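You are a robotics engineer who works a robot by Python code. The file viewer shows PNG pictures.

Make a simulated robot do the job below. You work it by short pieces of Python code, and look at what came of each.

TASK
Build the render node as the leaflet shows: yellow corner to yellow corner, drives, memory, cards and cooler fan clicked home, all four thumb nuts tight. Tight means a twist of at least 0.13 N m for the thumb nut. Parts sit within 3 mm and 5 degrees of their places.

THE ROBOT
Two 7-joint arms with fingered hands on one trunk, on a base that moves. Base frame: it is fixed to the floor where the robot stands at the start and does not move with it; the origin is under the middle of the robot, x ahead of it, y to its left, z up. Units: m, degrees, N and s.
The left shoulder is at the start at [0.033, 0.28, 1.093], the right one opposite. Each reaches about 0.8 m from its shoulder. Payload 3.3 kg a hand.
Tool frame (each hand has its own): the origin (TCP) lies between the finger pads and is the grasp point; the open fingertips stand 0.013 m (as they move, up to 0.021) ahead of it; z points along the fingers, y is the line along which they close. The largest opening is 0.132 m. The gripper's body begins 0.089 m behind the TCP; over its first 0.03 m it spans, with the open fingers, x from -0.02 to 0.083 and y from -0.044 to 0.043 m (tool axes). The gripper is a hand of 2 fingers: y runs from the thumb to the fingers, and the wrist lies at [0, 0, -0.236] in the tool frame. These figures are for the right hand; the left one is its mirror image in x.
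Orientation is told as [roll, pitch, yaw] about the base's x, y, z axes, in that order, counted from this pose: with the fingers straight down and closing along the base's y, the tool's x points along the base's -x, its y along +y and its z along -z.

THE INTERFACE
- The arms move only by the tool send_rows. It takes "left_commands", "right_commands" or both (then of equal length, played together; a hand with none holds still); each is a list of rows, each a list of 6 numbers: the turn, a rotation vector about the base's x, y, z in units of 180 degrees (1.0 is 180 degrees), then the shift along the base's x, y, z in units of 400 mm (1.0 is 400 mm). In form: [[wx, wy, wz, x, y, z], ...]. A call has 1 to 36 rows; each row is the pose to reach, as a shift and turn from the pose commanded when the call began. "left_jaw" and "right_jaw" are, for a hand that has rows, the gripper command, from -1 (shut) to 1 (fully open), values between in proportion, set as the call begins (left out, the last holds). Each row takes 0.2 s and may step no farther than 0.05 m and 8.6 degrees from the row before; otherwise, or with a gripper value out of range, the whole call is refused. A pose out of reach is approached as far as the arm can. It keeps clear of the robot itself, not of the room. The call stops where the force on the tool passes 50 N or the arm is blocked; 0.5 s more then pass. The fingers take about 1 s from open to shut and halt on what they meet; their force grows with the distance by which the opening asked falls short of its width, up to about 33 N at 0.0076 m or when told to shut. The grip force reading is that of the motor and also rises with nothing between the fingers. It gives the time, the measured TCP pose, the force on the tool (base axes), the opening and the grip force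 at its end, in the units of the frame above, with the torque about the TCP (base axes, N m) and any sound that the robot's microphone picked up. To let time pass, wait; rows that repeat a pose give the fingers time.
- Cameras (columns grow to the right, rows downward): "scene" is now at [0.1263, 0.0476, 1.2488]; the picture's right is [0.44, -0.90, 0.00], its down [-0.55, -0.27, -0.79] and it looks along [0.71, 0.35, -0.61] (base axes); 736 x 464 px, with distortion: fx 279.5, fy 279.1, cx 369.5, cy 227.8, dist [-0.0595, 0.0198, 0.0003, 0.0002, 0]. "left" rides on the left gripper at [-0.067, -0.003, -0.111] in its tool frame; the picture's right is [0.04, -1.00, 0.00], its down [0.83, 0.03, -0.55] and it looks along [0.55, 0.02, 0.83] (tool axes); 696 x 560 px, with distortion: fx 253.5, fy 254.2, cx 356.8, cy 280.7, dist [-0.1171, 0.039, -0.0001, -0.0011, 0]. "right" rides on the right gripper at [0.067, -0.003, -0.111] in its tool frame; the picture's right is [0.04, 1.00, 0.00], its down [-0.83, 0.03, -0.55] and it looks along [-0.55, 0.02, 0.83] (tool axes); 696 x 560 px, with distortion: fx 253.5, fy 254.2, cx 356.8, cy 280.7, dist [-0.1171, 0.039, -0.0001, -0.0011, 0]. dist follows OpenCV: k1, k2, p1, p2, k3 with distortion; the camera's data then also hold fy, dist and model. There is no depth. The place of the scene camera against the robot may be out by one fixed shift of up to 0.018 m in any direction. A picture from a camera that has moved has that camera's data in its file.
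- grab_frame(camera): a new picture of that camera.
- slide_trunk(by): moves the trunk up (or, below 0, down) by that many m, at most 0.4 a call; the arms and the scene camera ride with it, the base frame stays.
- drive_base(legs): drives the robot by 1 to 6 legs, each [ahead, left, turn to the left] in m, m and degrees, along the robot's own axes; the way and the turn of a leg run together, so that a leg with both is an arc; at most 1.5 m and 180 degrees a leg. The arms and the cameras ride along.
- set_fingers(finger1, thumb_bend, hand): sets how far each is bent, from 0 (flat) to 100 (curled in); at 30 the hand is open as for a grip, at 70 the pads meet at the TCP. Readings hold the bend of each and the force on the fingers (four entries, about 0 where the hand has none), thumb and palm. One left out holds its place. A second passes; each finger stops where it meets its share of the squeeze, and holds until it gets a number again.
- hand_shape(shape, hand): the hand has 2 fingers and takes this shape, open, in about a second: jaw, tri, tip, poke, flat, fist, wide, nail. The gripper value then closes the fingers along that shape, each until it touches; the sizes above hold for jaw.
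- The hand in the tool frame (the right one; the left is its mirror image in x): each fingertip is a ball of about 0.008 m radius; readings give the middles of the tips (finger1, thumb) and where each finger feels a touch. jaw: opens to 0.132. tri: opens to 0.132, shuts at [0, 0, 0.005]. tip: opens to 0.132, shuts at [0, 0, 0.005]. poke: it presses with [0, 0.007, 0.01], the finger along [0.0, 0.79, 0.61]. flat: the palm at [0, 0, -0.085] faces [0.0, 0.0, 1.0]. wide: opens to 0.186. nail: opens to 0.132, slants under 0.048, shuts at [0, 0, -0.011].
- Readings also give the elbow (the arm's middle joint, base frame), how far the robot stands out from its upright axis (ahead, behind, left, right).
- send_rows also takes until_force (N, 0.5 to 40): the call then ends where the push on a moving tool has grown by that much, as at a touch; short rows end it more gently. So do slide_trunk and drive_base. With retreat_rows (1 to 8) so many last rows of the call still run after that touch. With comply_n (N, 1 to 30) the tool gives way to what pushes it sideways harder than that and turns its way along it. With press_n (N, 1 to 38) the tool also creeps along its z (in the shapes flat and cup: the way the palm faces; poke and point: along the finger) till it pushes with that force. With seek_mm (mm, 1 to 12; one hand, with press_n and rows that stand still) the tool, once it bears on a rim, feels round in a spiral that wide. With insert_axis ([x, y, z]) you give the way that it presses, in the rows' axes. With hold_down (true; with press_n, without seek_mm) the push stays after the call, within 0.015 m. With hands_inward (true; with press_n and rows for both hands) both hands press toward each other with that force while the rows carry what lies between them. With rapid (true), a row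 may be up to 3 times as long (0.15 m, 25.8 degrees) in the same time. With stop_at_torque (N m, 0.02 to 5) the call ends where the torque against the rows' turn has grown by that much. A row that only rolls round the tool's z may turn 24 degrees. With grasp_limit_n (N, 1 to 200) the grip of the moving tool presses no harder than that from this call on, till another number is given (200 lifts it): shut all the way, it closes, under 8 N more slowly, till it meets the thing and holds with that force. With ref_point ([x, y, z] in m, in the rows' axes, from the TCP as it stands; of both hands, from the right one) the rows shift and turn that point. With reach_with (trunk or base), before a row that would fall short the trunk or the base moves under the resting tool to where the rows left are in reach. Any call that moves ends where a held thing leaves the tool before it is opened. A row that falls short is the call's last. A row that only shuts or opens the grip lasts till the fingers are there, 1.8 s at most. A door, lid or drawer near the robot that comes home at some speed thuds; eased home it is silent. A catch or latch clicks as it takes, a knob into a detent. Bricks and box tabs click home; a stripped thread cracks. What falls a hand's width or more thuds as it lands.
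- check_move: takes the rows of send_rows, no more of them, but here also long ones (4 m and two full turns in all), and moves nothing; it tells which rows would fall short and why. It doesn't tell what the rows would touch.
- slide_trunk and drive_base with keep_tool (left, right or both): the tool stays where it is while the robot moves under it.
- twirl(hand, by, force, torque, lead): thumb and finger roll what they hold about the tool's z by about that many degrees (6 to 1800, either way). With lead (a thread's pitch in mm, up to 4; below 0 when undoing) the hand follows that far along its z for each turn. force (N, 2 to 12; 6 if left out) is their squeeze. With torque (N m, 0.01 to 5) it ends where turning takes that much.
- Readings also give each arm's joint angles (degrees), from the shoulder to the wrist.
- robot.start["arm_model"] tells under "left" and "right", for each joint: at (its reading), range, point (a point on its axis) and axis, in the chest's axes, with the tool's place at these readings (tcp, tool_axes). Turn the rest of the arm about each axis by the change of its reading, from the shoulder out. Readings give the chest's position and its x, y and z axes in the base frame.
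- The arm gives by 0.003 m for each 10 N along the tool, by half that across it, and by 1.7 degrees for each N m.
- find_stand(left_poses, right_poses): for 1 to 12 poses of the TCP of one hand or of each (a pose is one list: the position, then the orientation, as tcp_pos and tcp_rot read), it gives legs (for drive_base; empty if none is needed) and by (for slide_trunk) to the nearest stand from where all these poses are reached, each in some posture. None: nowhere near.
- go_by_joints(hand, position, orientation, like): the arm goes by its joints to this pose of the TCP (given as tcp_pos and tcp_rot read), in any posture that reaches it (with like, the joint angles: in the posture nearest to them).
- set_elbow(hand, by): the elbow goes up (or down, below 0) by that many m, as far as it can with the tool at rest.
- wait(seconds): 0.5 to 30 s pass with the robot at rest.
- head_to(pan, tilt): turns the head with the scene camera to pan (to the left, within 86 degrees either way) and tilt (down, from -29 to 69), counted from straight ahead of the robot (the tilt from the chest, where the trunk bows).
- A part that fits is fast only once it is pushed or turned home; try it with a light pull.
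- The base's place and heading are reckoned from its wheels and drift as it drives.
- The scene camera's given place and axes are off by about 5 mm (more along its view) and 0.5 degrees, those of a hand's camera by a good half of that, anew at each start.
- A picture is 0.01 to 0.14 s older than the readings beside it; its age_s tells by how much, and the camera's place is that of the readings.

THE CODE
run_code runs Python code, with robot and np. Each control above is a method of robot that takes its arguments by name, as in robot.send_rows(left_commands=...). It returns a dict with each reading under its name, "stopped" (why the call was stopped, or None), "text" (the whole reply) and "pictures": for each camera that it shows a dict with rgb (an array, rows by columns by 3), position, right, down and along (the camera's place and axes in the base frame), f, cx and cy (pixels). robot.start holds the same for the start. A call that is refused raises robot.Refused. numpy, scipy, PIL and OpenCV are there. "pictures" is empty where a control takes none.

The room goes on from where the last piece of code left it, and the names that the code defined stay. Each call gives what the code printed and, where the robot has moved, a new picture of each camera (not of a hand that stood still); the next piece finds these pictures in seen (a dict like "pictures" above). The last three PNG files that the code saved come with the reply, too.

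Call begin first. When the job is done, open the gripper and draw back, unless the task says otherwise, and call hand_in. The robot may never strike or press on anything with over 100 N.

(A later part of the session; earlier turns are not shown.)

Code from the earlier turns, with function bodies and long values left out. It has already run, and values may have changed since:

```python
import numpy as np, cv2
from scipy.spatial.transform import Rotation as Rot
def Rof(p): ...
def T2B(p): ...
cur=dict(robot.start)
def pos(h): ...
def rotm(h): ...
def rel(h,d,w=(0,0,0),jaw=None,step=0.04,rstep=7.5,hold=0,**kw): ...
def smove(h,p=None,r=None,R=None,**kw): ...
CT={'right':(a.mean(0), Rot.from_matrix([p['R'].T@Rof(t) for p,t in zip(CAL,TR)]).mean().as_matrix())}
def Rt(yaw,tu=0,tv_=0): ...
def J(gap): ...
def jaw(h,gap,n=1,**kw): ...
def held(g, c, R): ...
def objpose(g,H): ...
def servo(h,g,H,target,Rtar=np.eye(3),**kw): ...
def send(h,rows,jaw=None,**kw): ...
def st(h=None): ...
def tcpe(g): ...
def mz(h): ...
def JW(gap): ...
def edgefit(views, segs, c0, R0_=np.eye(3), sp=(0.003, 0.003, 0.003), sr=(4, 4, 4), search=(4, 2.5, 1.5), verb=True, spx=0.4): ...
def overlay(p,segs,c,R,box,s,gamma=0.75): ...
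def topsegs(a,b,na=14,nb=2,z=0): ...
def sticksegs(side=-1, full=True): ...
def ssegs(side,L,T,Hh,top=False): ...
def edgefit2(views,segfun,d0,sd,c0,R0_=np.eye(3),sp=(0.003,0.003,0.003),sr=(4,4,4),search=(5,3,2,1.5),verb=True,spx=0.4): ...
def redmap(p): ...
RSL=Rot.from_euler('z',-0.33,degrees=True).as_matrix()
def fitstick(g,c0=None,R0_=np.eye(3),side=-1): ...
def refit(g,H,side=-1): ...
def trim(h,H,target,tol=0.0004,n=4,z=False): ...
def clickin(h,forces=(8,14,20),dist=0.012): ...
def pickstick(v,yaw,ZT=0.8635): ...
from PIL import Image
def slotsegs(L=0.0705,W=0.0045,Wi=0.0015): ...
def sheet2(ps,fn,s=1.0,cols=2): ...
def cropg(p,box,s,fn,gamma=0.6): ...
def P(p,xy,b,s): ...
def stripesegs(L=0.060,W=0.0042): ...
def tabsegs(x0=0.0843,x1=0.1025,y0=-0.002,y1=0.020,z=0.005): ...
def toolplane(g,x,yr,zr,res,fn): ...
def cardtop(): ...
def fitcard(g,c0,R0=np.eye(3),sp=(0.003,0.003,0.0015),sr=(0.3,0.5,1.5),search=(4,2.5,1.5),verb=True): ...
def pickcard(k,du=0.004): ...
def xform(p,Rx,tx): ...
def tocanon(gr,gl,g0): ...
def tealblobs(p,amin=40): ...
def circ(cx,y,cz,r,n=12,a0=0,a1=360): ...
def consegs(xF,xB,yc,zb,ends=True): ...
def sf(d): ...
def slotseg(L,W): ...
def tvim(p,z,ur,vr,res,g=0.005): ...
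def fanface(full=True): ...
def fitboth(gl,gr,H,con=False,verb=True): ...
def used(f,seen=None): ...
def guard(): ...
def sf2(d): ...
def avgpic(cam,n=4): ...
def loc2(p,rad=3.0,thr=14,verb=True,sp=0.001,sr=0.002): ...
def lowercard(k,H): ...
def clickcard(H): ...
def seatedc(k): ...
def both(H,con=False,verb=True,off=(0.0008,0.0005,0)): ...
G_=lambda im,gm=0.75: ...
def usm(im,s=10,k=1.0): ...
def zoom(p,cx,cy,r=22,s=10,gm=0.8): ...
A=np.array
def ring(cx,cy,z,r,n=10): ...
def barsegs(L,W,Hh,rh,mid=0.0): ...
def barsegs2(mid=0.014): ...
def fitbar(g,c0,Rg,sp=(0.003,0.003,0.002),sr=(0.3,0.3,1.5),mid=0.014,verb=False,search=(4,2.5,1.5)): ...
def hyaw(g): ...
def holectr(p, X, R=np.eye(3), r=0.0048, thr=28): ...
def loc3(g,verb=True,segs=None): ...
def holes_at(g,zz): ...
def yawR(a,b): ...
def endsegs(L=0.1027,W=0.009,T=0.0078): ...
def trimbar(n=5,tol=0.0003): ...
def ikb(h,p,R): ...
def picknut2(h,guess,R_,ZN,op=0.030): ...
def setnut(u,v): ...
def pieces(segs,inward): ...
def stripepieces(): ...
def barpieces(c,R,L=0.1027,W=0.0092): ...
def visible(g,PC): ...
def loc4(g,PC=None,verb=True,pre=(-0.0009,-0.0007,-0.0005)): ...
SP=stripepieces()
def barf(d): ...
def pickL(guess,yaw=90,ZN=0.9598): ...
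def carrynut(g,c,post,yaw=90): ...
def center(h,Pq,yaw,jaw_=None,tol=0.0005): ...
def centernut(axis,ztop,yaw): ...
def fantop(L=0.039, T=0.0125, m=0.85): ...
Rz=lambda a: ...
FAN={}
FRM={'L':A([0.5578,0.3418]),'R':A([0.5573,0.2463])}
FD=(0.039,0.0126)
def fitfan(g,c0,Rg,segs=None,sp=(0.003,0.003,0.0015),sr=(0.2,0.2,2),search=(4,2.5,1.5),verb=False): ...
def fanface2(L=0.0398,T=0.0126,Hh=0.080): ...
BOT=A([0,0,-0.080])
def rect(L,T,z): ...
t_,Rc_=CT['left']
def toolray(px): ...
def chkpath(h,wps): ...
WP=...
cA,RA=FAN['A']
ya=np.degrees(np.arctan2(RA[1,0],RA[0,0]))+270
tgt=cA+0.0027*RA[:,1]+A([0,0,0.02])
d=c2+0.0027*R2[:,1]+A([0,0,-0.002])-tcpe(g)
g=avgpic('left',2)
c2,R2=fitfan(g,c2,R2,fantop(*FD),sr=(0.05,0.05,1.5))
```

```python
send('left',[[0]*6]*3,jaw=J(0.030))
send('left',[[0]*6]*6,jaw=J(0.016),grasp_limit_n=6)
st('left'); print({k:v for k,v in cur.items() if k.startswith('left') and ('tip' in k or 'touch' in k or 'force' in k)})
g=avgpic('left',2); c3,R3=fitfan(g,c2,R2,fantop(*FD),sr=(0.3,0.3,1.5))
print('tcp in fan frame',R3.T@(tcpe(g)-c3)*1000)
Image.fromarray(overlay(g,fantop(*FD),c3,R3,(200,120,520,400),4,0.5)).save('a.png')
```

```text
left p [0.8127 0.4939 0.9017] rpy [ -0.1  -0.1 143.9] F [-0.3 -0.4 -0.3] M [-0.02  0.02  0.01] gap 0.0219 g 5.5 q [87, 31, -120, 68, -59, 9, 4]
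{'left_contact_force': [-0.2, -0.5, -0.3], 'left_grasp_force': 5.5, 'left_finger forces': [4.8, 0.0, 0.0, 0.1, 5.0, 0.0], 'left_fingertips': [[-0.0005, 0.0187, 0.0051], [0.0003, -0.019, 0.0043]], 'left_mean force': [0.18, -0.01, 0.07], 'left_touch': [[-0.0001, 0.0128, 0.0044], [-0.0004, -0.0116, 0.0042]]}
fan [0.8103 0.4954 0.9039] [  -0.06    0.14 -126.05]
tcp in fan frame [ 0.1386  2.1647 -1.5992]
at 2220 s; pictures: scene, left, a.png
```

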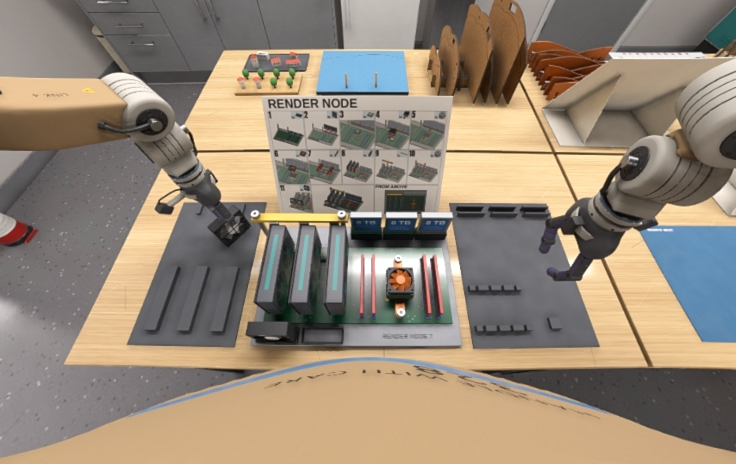

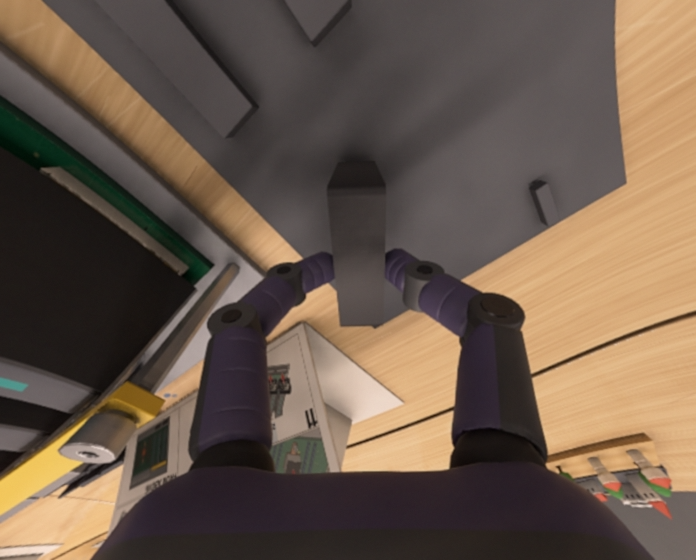

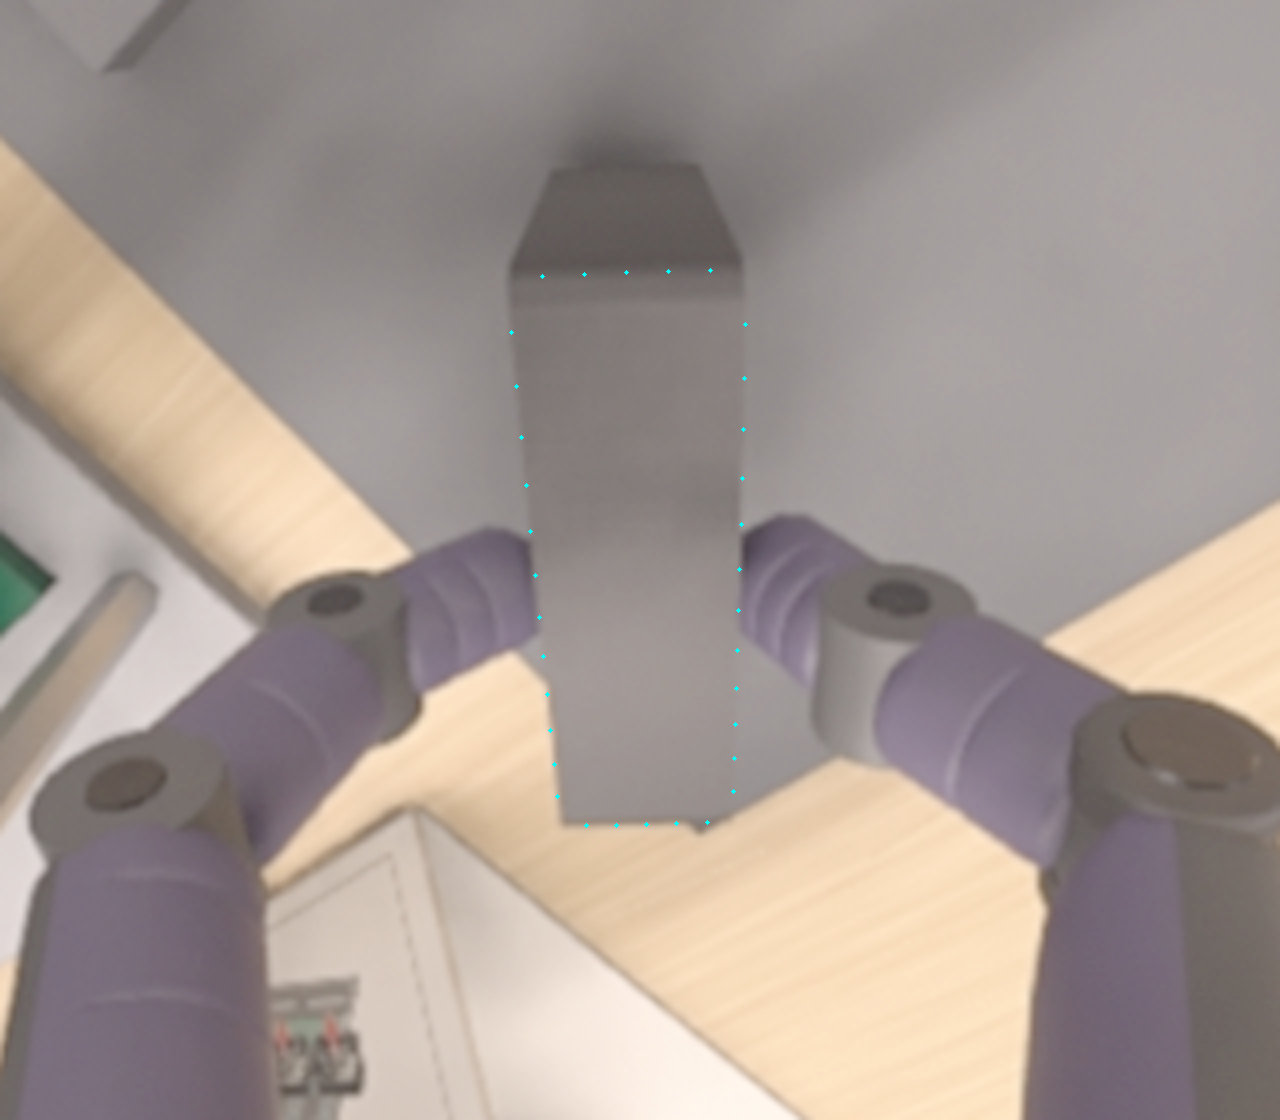

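```python
send('left',[[0]*6]*4,jaw=J(0.013),grasp_limit_n=15)
st('left'); print({k:v for k,v in cur.items() if k.startswith('left') and ('tip' in k or 'touch' in k or 'finger f' in k)})
g=avgpic('left',2); c3,R3=fitfan(g,c3,R3,fantop(*FD),sr=(0.3,0.3,1.5))
def fanend(L=0.0398,T=0.0126,Hh=0.080,s=-1):
    return fantop(0.039,T)+[((-T,s*L,-0.015),(-T,s*L,-Hh+0.008),8),((T,s*L,-0.015),(T,s*L,-Hh+0.008),8)]
H=held(g,c3+R3@BOT,R3)
rel('left',(0,0,0.015),step=0.004,hold=1)
st('left')
g=avgpic('left',3); c,R=objpose(g,H); print('pred top',c-R@BOT)
c4,R4=fitfan(g,c-R@BOT,R,fanend(),sr=(1,1,1.0))
print('tcp in fan frame',R4.T@(tcpe(g)-c4)*1000)
Image.fromarray(overlay(g,fanend()+[((-.012,-0.037,-.08),(.012,-0.037,-.08),5)],c4,R4,(270,130,450,340),5,0.5)).save('a.png')
```

```text
left p [0.8127 0.4939 0.9016] rpy [ -0.1  -0.2 143.9] F [-0.3  0.4 -0.7] M [ 0.01 -0.01 -0.01] gap 0.0212 g 15.1 q [87, 31, -120, 68, -59, 9, 4]
{'left_finger forces': [13.4, 0.0, 0.0, 0.1, 13.3, 0.1], 'left_fingertips': [[-0.0005, 0.0187, 0.0051], [-0.0008, -0.018, 0.0037]], 'left_touch': [[-0.0003, 0.0134, 0.0047], [-0.0005, -0.0117, 0.0039]]}
fan [0.81   0.4954 0.9043] [  -0.18    0.23 -125.94]
left p [0.8133 0.4937 0.9167] rpy [ -0.1  -0.1 143.9] F [ 0.5 -0.1 -1.4] M [-0.01 -0.01  0.04] gap 0.0212 g 14.5 q [90, 31, -122, 70, -60, 10, 5]
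pred top [0.8118 0.4952 0.9186]
fan [0.8121 0.495  0.9178] [   0.32   -0.83 -126.07]
tcp in fan frame [-0.1072  1.9809 -1.4416]
at 2222 s; pictures: scene, left, a.png
```

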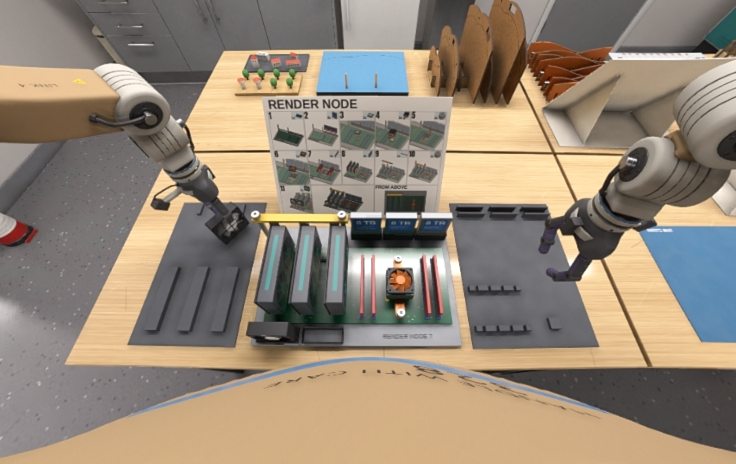

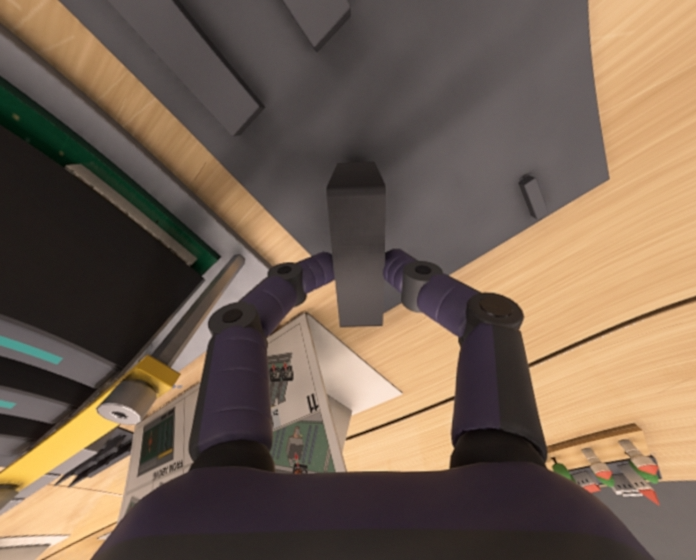

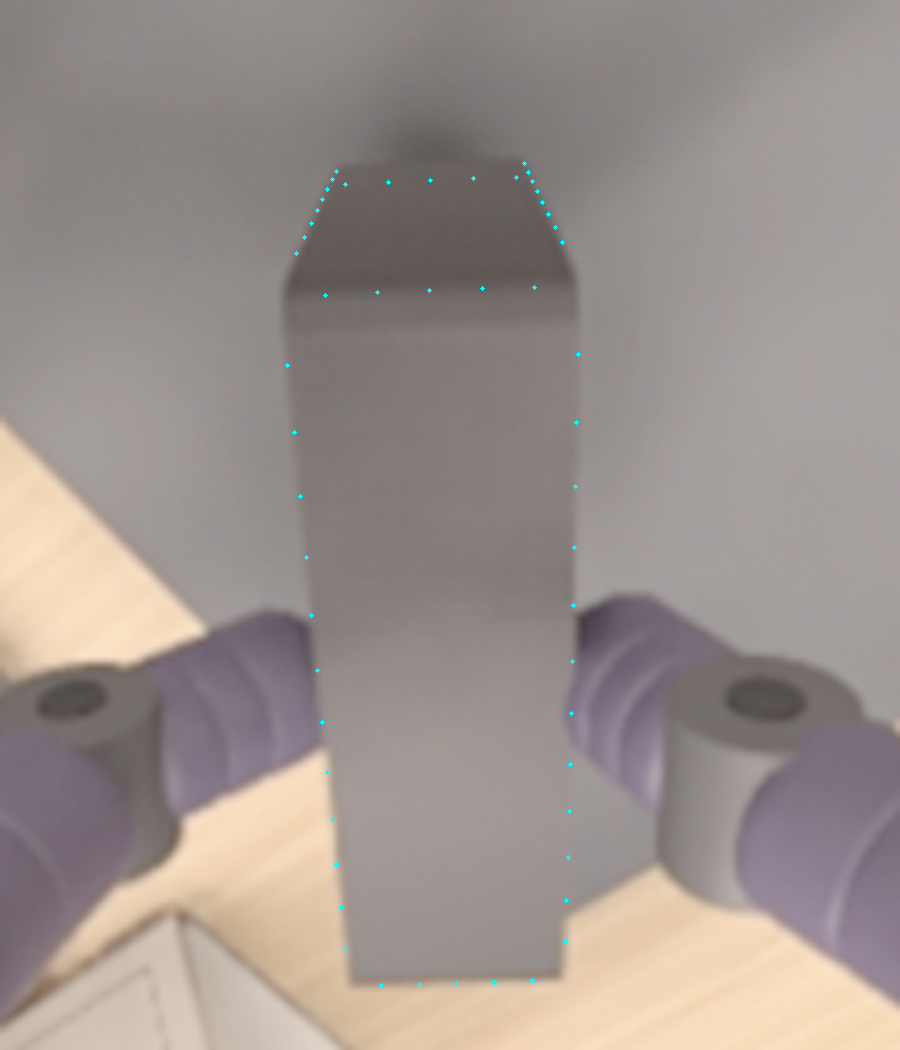

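```python
gref=g
smove('left',(0.80,0.50,0.965),R=Rt(144),step=0.015)
smove('left',(0.72,0.52,1.0),R=Rt(100),step=0.02,rstep=6)
smove('left',(0.68,0.49,1.045),R=Rt(50),step=0.02,rstep=6,hold=1)
st('left')
g=avgpic('left',2); c,R=objpose(g,H); print('bottom',c)
c4,R4=fitfan(g,c-R@BOT,R,fanend(),sr=(1,1,1.0))
print('tcp in fan frame',R4.T@(tcpe(g)-c4)*1000)
Image.fromarray(overlay(g,fanend(),c4,R4,(270,130,450,340),4,0.5)).save('a.png')
```

```text
left p [0.6791 0.492  1.0454] rpy [-0.4 -0.2 50. ] F [-0.9  0.7 -0.5] M [ 0.02 -0.03 -0.01] gap 0.0212 g 14.8 q [119, 53, -125, 124, -71, 7, -62]
bottom [0.6813 0.4936 0.9675]
fan [0.6801 0.4928 1.0468] [ -0.29   0.08 140.17]
tcp in fan frame [ 0.0683  1.1841 -1.5279]
at 2227 s; pictures: scene, left, a.png
```

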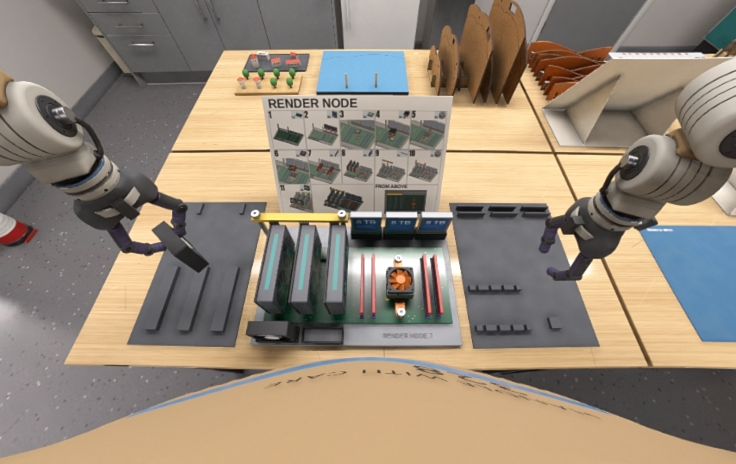

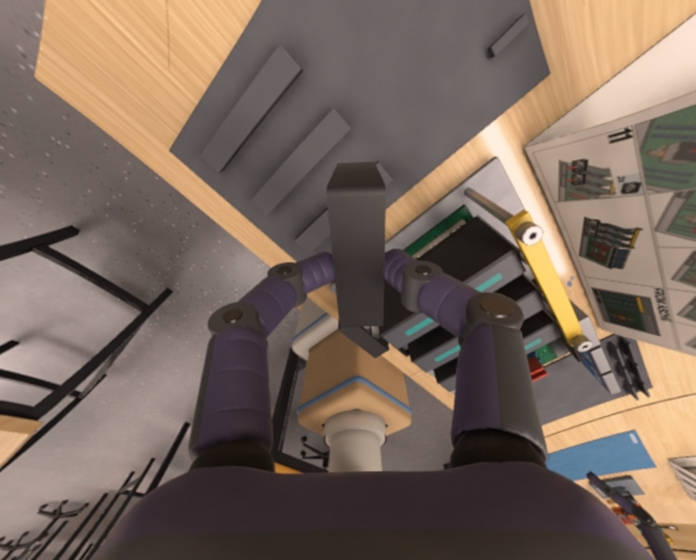

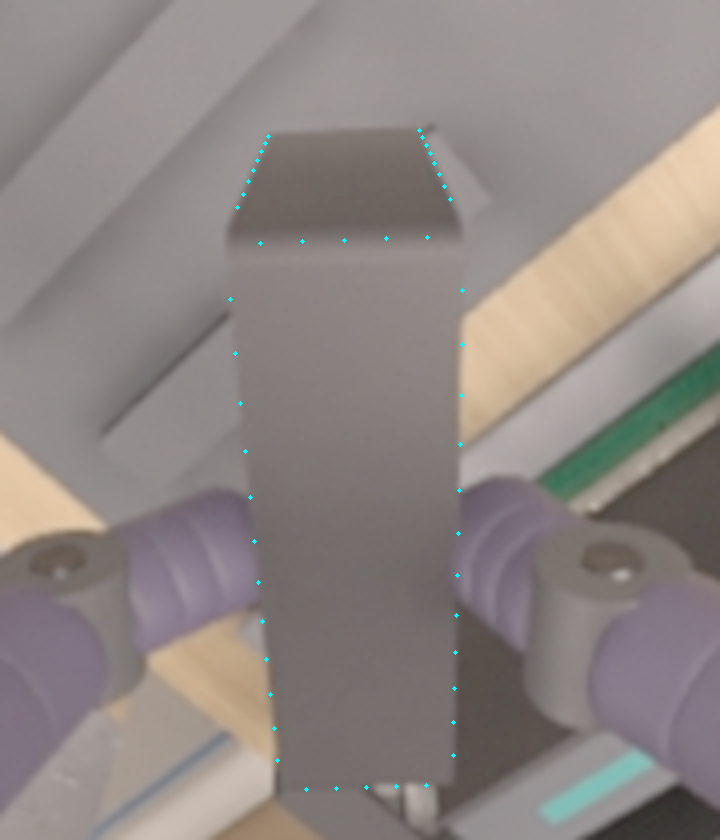

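```python
smove('left',(0.66,0.36,1.045),R=Rt(-20),step=0.02,rstep=6)
st('left')
smove('left',(0.62,0.26,1.045),R=Rt(-70),step=0.02,rstep=6)
st('left')
smove('left',(0.58,0.247,1.045),R=Rt(-90),step=0.015,rstep=6)
smove('left',(0.555,0.247,1.04),R=Rt(-90),step=0.015,rstep=6,hold=1)
st('left')
g=loc4(avgpic('left',2),SP); c,R=objpose(g,H); print('bottom',c)
c4,R4=fitfan(g,c-R@BOT,R,fanend(),sr=(1,1,1.0))
print('tcp in fan frame',R4.T@(g['tcpv']-c4)*1000)
Image.fromarray(overlay(g,rect(0.04225,0.0155,0),np.r_[FRM['R'],0.8455],RSL,(200,100,520,400),3,0.5)).save('a.png')
```

```text
left p [0.6594 0.3586 1.0454] rpy [  0.2   0.2 -20.1] F [-0.4  0.3 -0.8] M [ 0.02  0.   -0.03] gap 0.0212 g 15.0 q [115, 27, -118, 129, -64, 7, -102]
left p [0.6205 0.2612 1.0447] rpy [ -0.2  -0.4 -69.9] F [-0.4  0.  -0.3] M [ 0.03  0.01 -0.02] gap 0.0212 g 14.7 q [115, 7, -112, 128, -60, 8, -132]
left p [0.5562 0.2463 1.0417] rpy [  0.1   0.2 -89.6] F [ 0.4 -0.4 -0.5] M [-0.01  0.01 -0.01] gap 0.0212 g 14.8 q [114, -2, -108, 138, -60, 4, -133]
loc4 n=89 [-0.44 -0.03 -0.35] [-0.08 -0.03 -0.1 ]
bottom [0.5551 0.2445 0.9618]
fan [0.555  0.2453 1.0412] [-0.18  0.09  0.63]
tcp in fan frame [-0.2295  1.2294 -1.7377]
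at 2235 s; pictures: scene, left, a.png
```

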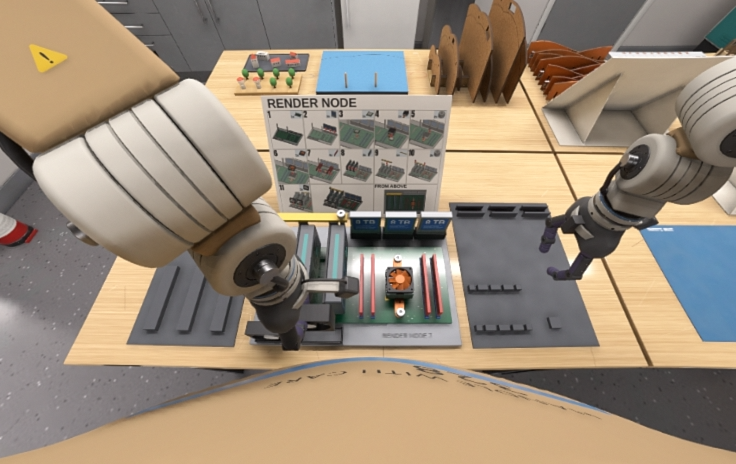

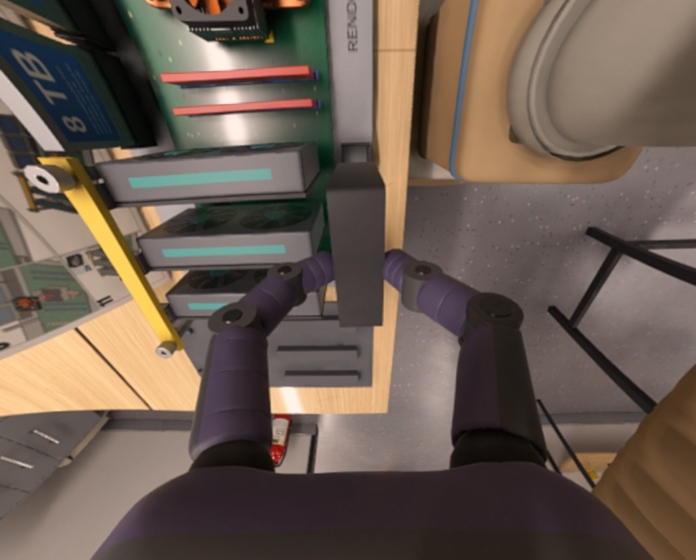

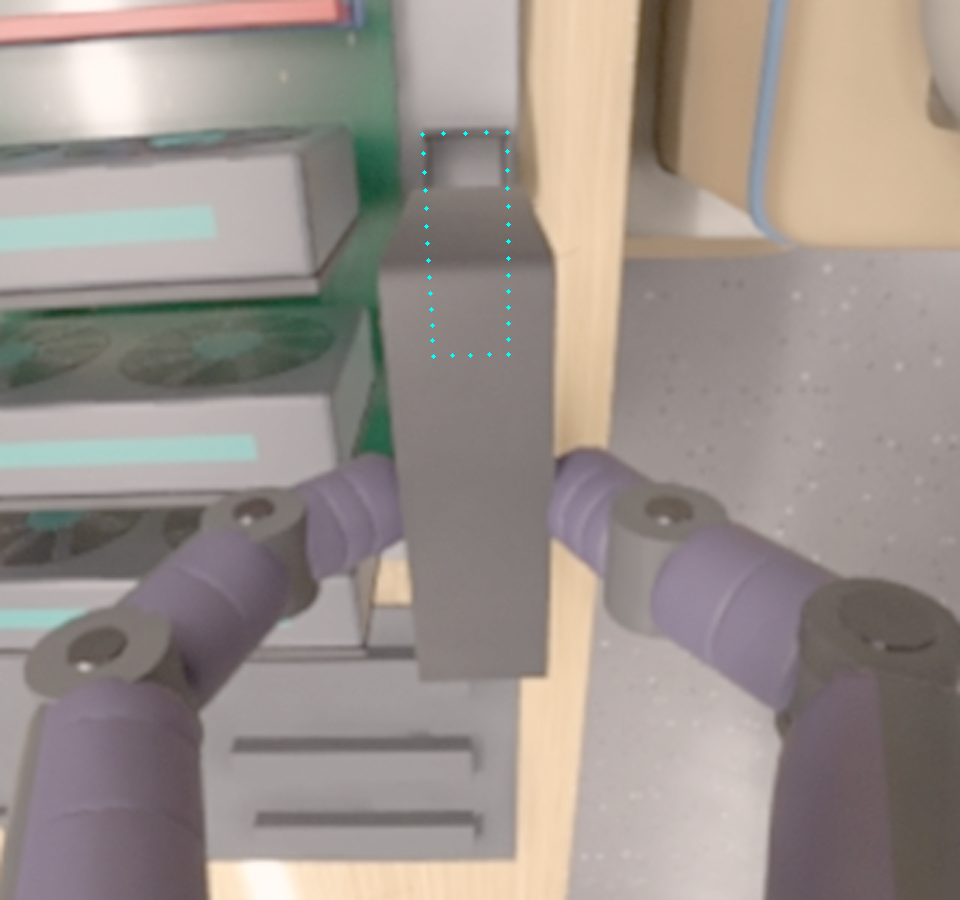

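```python
servo('left',g,H,np.r_[FRM['R']+A([-0.001,0]),0.90],RSL,step=0.012,until_force=4)
st('left')
g=loc4(avgpic('left',2),SP)
servo('left',g,H,np.r_[FRM['R']+A([-0.001,0]),0.866],RSL,step=0.008,until_force=4)
st('left')
g=loc4(avgpic('left',2),SP); c,R=objpose(g,H); print('bottom',c,'tcpv',g['tcpv'])
c4,R4=fitfan(g,c-R@BOT,R,fanend(),sr=(1,1,1.0))
print('tcp in fan frame',R4.T@(g['tcpv']-c4)*1000, 'bottom fit',c4+R4@BOT)
Image.fromarray(overlay(g,rect(0.04225,0.0155,0),np.r_[FRM['R'],0.8455],RSL,(160,100,480,400),4,0.5)).save('a.png')
```

```text
obj at [0.5551 0.2445 0.9618] rot err [-0.08  0.2  -0.83] move [  1.5   1.9 -61.8]
left p [0.5567 0.2488 0.9792] rpy [  0.    0.  -90.6] F [-0.7 -0.6 -1.2] M [ 0.02 -0.03  0.01] gap 0.0212 g 14.5 q [104, -5, -118, 132, -59, -8, -139]
loc4 n=95 [ 0.25  0.43 -0.7 ] [-0.16 -0.05 -0.14]
obj at [0.5563 0.2466 0.9001] rot err [0.16 0.16 0.24] move [  0.2  -0.5 -34.1]
left p [0.5578 0.2473 0.9444] rpy [  0.    0.  -90.6] F [-0.2 -0.4 -0.8] M [ 0.01 -0.   -0.02] gap 0.0213 g 14.8 q [98, -6, -123, 128, -58, -14, -142]
loc4 n=81 [-0.59  1.29 -0.33] [-0.16 -0.04 -0.13]
bottom [0.5561 0.246  0.8655] tcpv [0.5558 0.2483 0.9432]
fan [0.5563 0.2468 0.9462] [-0.3   1.11 -0.67]
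tcp in fan frame [-0.478   1.535  -3.0161] bottom fit [0.5548 0.2464 0.8662]
at 2240 s; pictures: scene, left, a.png
```

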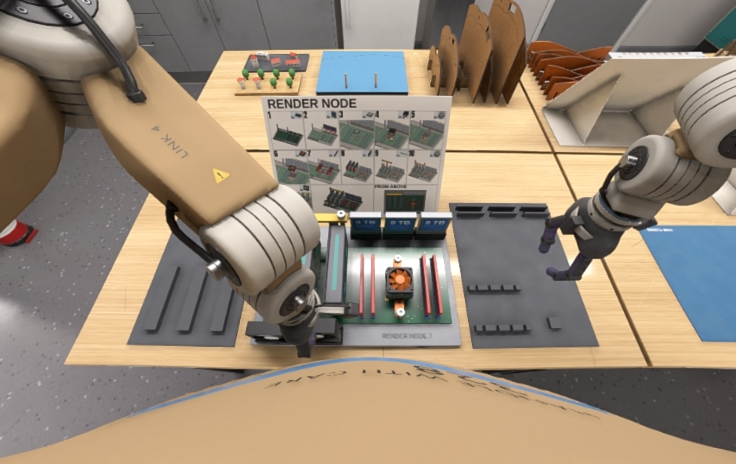

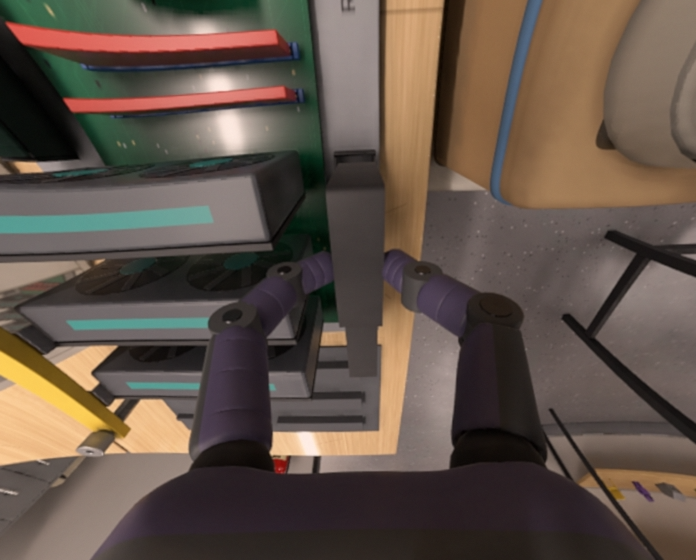

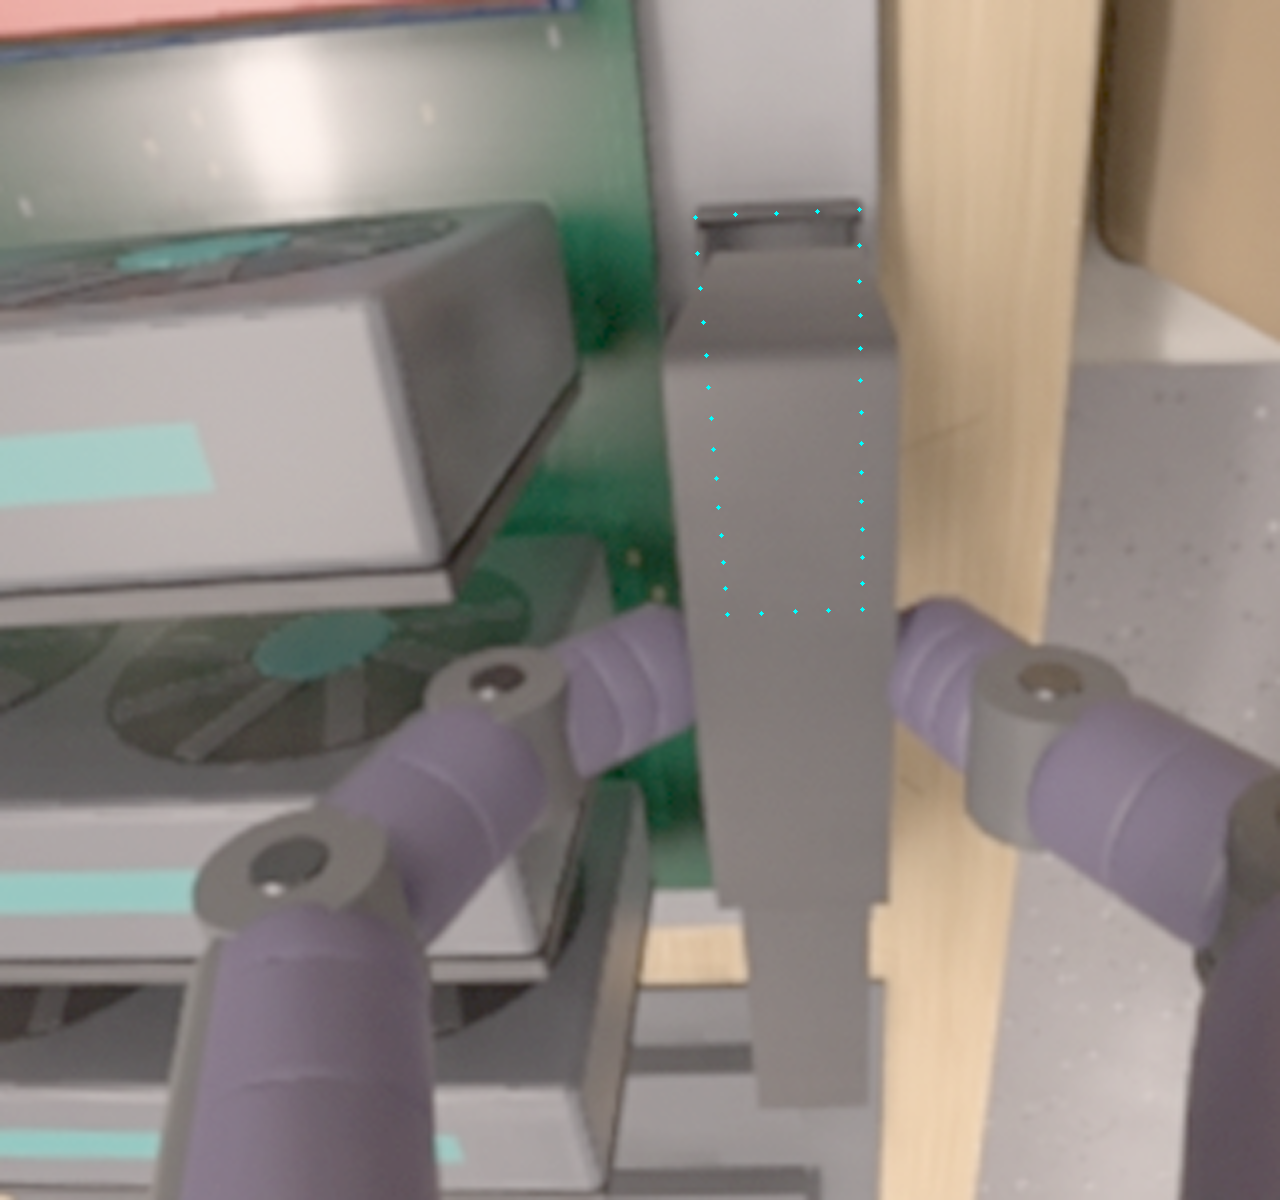

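```python
def hitz(g,px,z):
    xy=cv2.undistortPoints(A([[px]],float),A([[253.5,0,356.8],[0,254.2,280.7],[0,0,1]]),A([-0.1171,0.039,-0.0001,-0.0011,0]))[0,0]
    d=Rof(g)@np.r_[xy,1]; return g['position']+d*((z-g['position'][2])/d[2])
for px in [(273,249.5),(200,254),(222,299.5),(180,301),(296,343)]: print(px,hitz(g,px,0.9455))
servo('left',g,H,np.r_[FRM['R'],0.851],RSL,step=0.005,until_force=3)
st('left')
g=loc4(avgpic('left',2),SP); c,R=objpose(g,H); print('bottom',c,'tcpv',g['tcpv'])
print(cur['left_finger forces'],cur['left_touch'])
Image.fromarray(overlay(g,rect(0.04225,0.0155,0),np.r_[FRM['R'],0.8455],RSL,(160,100,480,400),4,0.5)).save('a.png')
Image.fromarray(overlay(g,[],np.r_[FRM['R'],0.8455],RSL,(310,135,400,205),10,0.45)).save('b.png')
```

```text
(273, 249.5) [0.5964 0.2338 0.9455]
(200, 254) [0.6343 0.2339 0.9455]
(222, 299.5) [0.6325 0.2624 0.9455]
(180, 301) [0.6585 0.2625 0.9455]
(296, 343) [0.597  0.2978 0.9455]
obj at [0.5561 0.246  0.8655] rot err [0.12 0.21 0.24] move [  1.5   0.2 -14.5]
left p [0.5593 0.249  0.9289] rpy [ -0.7   0.2 -90.1] F [ 0.5 -0.2 -0.8] M [0.   0.   0.01] gap 0.0213 g 15.1 q [95, -6, -124, 125, -57, -14, -145]
loc4 n=77 [ 0.1   0.08 -0.29] [-0.11 -0.03 -0.19]
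bottom [0.5574 0.2464 0.851 ] tcpv [0.558  0.2485 0.9287]
[13.4, 0.1, 0.0, 0.0, 13.4, 0.0] [[0.0001, 0.0126, 0.0048], [-0.0002, -0.0123, 0.004]]
at 2241 s; pictures: scene, left, a.png, b.png
```

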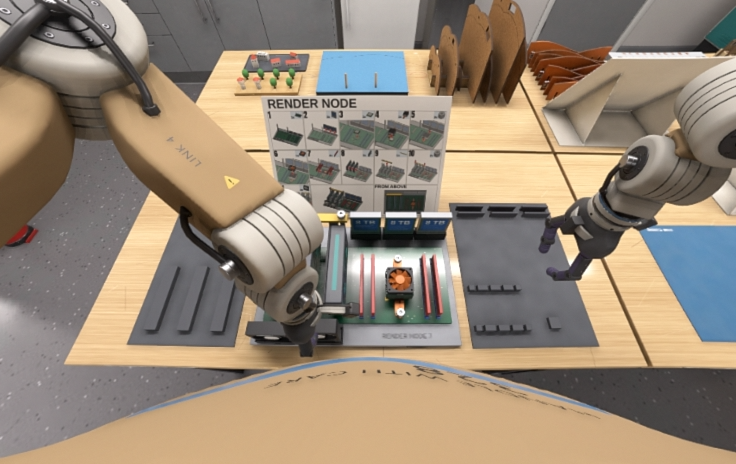

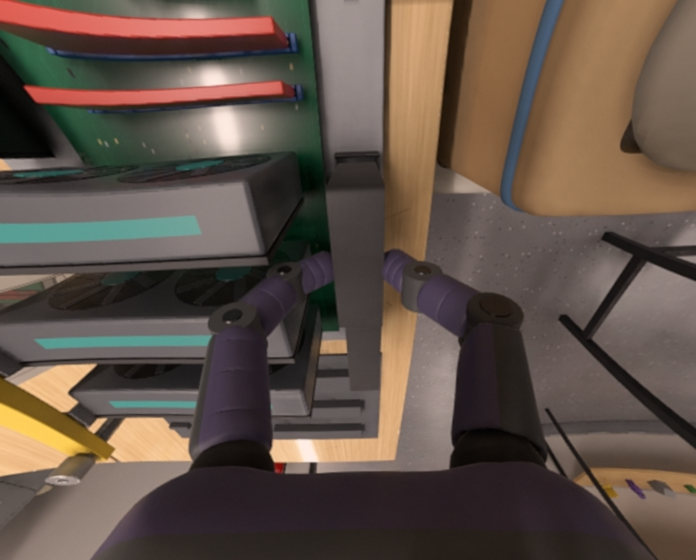

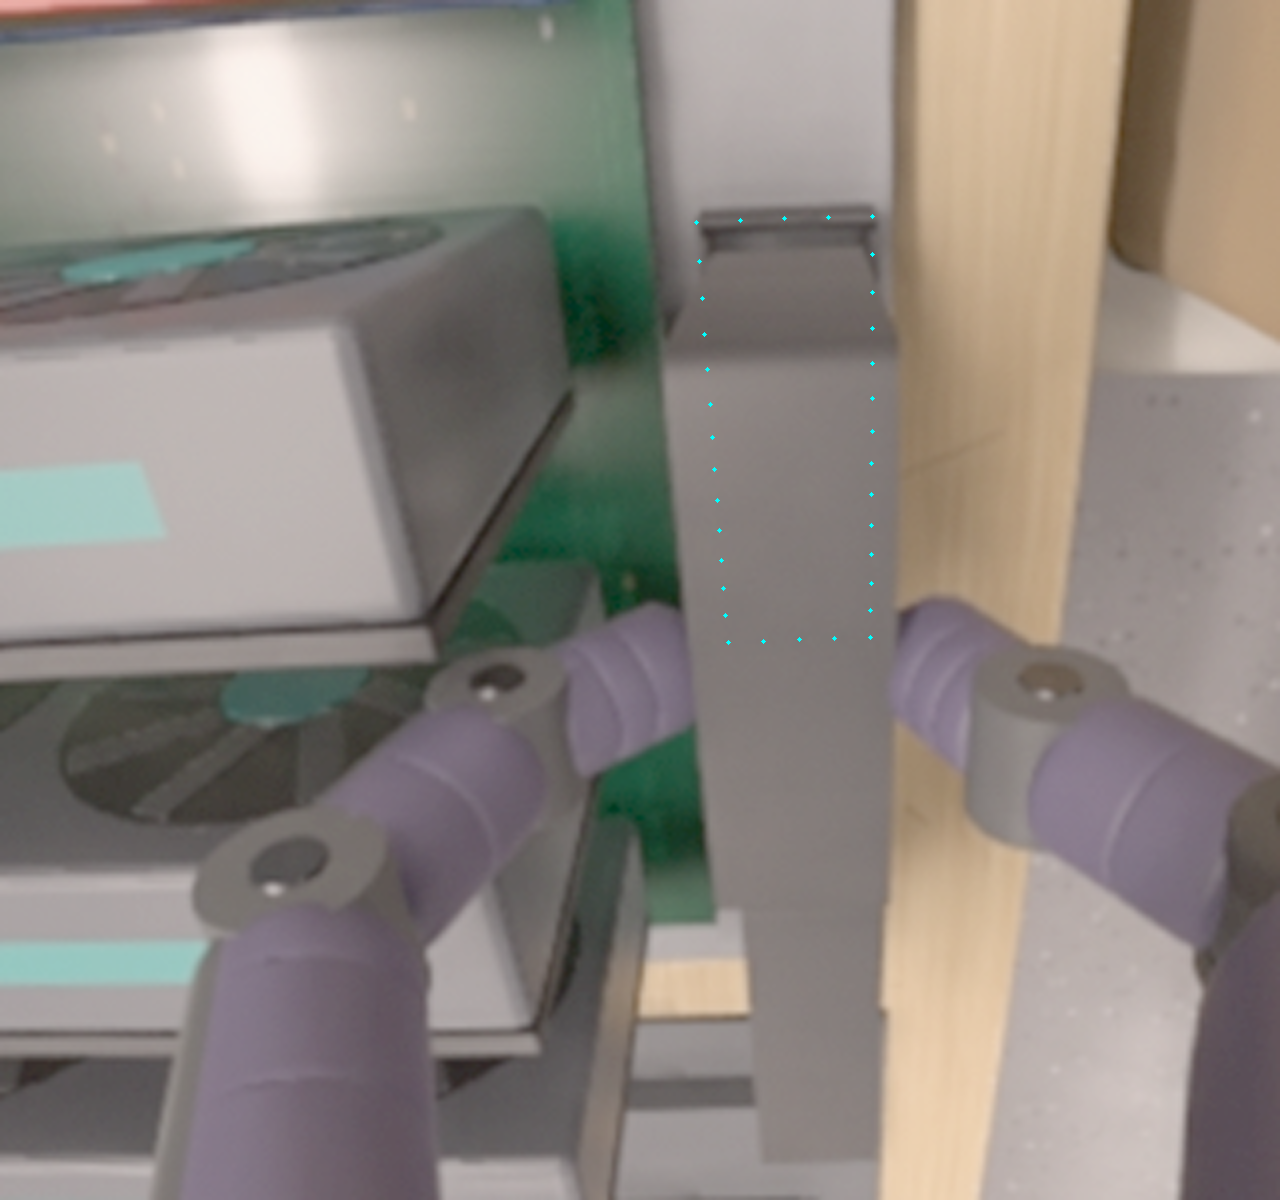

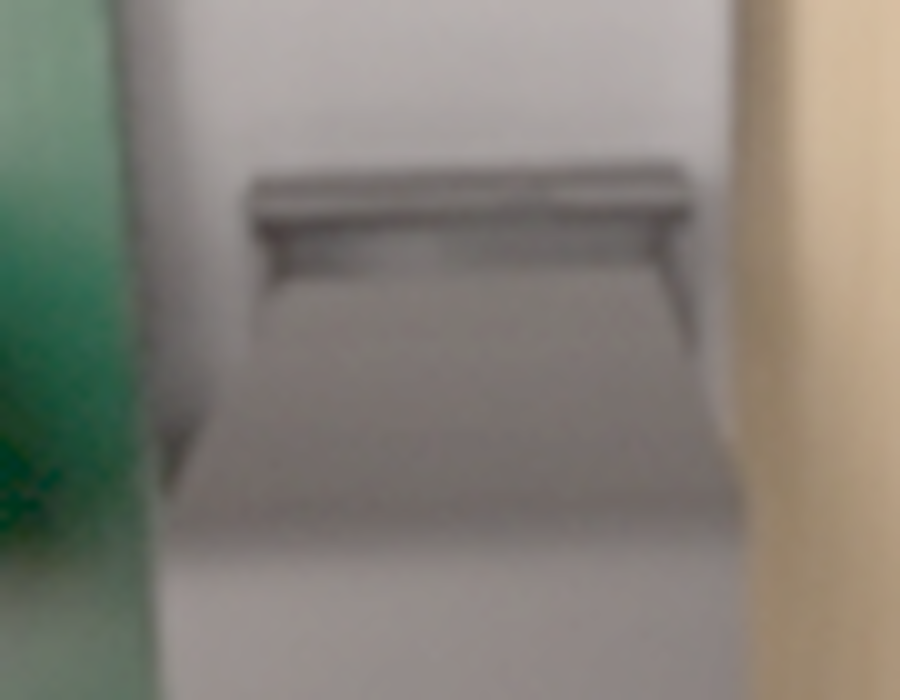

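```python
rel('left',(-0.0005,-0.0005,-0.022),step=0.0015,until_force=3.5)
st('left'); print(cur['left_finger forces'],cur['left_touch'])
g=loc4(avgpic('left',2),SP); c,R=objpose(g,H); print('bottom',c,'tcpv',g['tcpv'])
c4,R4=fitfan(g,c-R@BOT,R,fantop(*FD),sr=(0.3,0.3,1.0))
Image.fromarray(overlay(g,rect(0.04225,0.0155,0),np.r_[FRM['R'],0.8455],RSL,(160,100,480,400),4,0.5)).save('a.png')
```

```text
STOPPED stopped in row 15 (left hand): the force on the tool changed by as much as was asked; the commanded pose now l
left p [0.5581 0.2486 0.9105] rpy [ -0.6   0.2 -90.1] F [-0.6  0.1  0.8] M [-0.   -0.01 -0.03] gap 0.0216 g 14.8 q [92, -7, -127, 122, -56, -17, -147]
[13.9, 0.1, 0.1, 0.0, 14.0, 0.0] [[0.0002, 0.0124, 0.0044], [-0.0001, -0.0118, 0.0044]]
loc4 n=68 [ 0.43  0.3  -0.28] [-0.03 -0.01 -0.13]
bottom [0.557  0.246  0.8317] tcpv [0.5576 0.2481 0.9094]
fan [0.5581 0.2468 0.912 ] [-0.92  0.49 -0.27]
at 2244 s; pictures: scene, left, a.png
```

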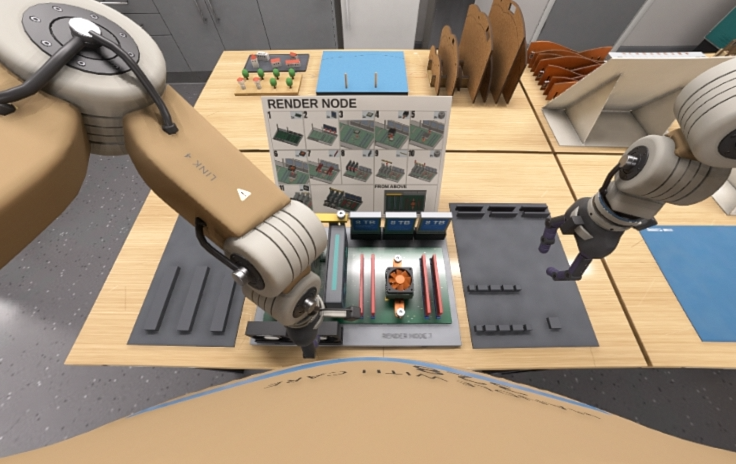

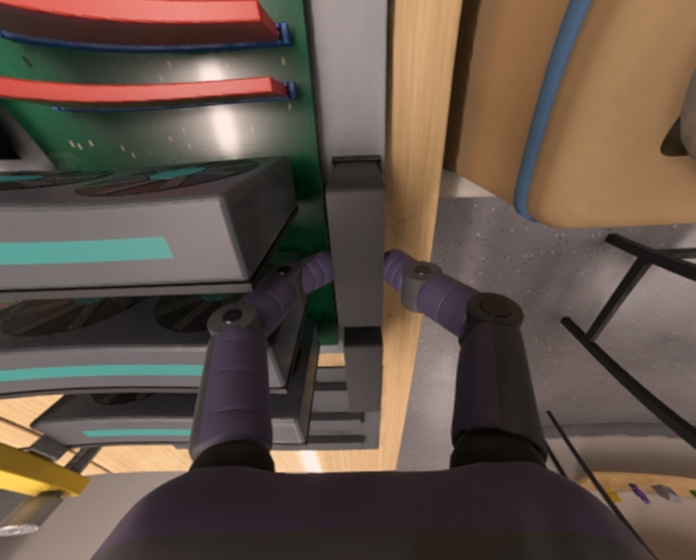

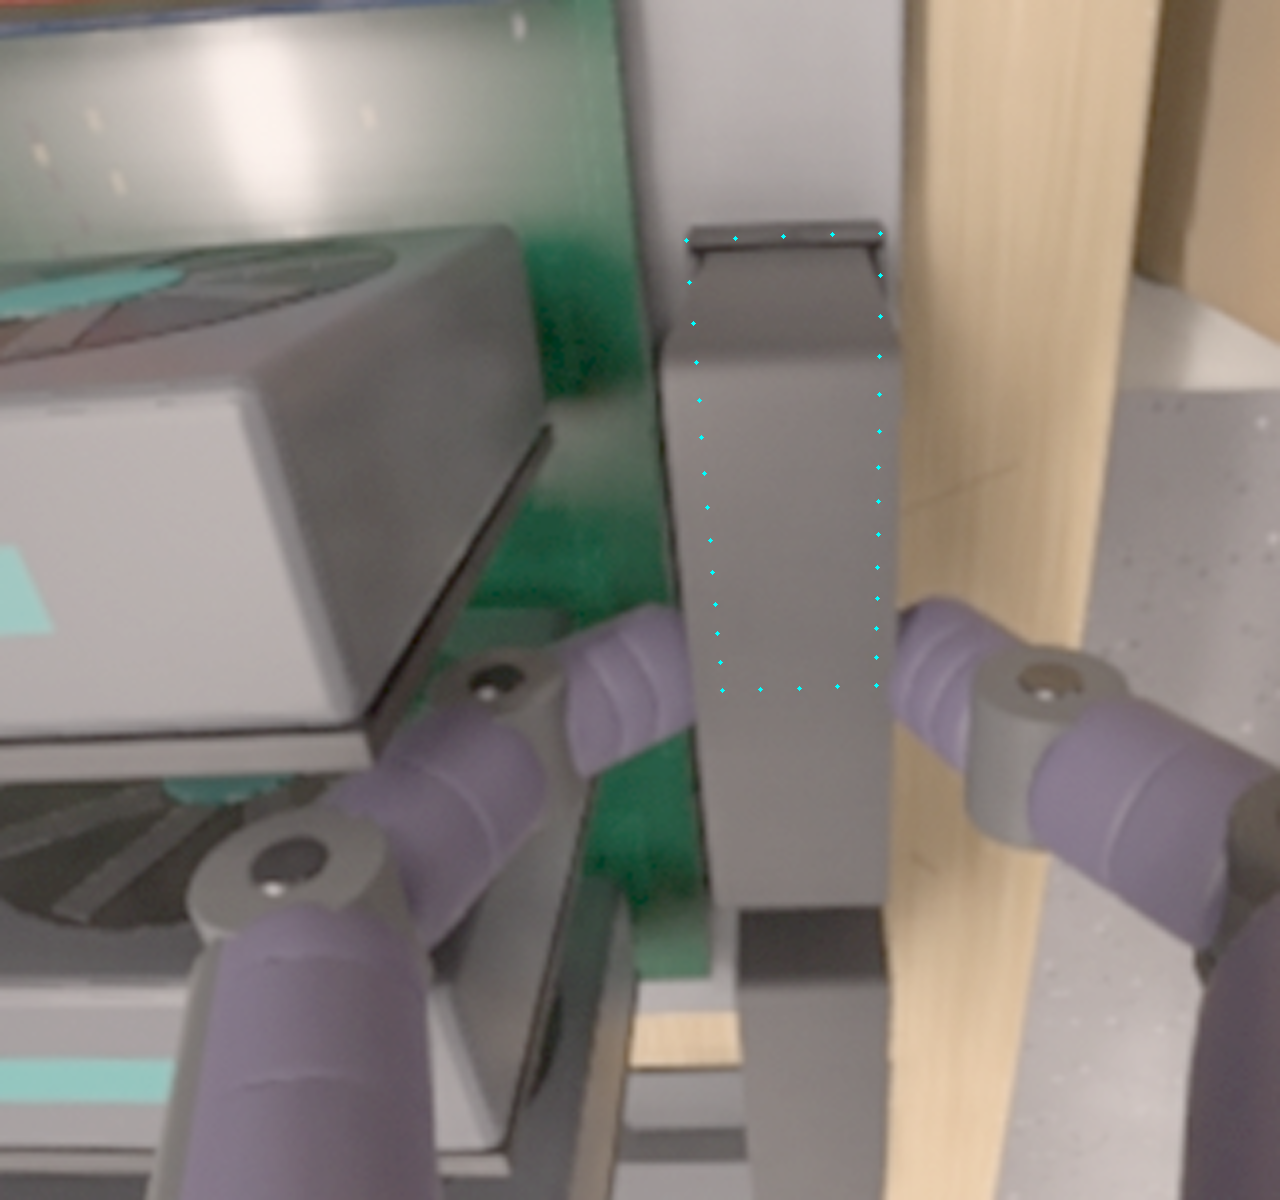

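```python
jaw('left',0.034,n=4)
st('left'); print(cur['left_finger forces'])
rel('left',(0,0,0.05),step=0.005,until_force=3)
st('left')
g=loc4(avgpic('left',3),SP)
cA2,RA2=fitfan(g,np.r_[FRM['R'],0.9125],RSL,fantop(*FD),sr=(0.05,0.05,1))
cB2,RB2=fitfan(g,np.r_[FRM['L'],0.9125],RSL,fantop(*FD),sr=(0.05,0.05,1))
im=overlay(g,fantop(*FD)+[(tuple(A(a)+RSL.T@(cB2-cA2)),tuple(A(b)+RSL.T@(cB2-cA2)),n) for a,b,n in fantop(*FD)],cA2,RA2,(200,120,500,400),4,0.5)
Image.fromarray(im).save('a.png')
```

```text
left p [0.5581 0.2485 0.9103] rpy [ -0.6   0.2 -90.1] F [-0.2 -0.7 -0.5] M [-0.04  0.    0.  ] gap 0.0353 g 0.0 q [92, -7, -127, 122, -56, -17, -147]
[0.0, 0.1, 0.1, 0.0, 0.0, 0.1]
left p [0.5578 0.2485 0.9592] rpy [ -0.6   0.2 -90.1] F [ 0.   0.1 -0.3] M [-0.01 -0.02  0.  ] gap 0.0353 g 0.0 q [100, -5, -120, 129, -59, -10, -141]
loc4 n=87 [0.01 0.94 0.09] [-0.25 -0.03 -0.12]
fan [0.5565 0.2467 0.9116] [-0.01 -0.   -0.39]
fan [0.5573 0.3414 0.9116] [ 0.01  0.   -0.58]
at 2248 s; pictures: scene, left, a.png
```

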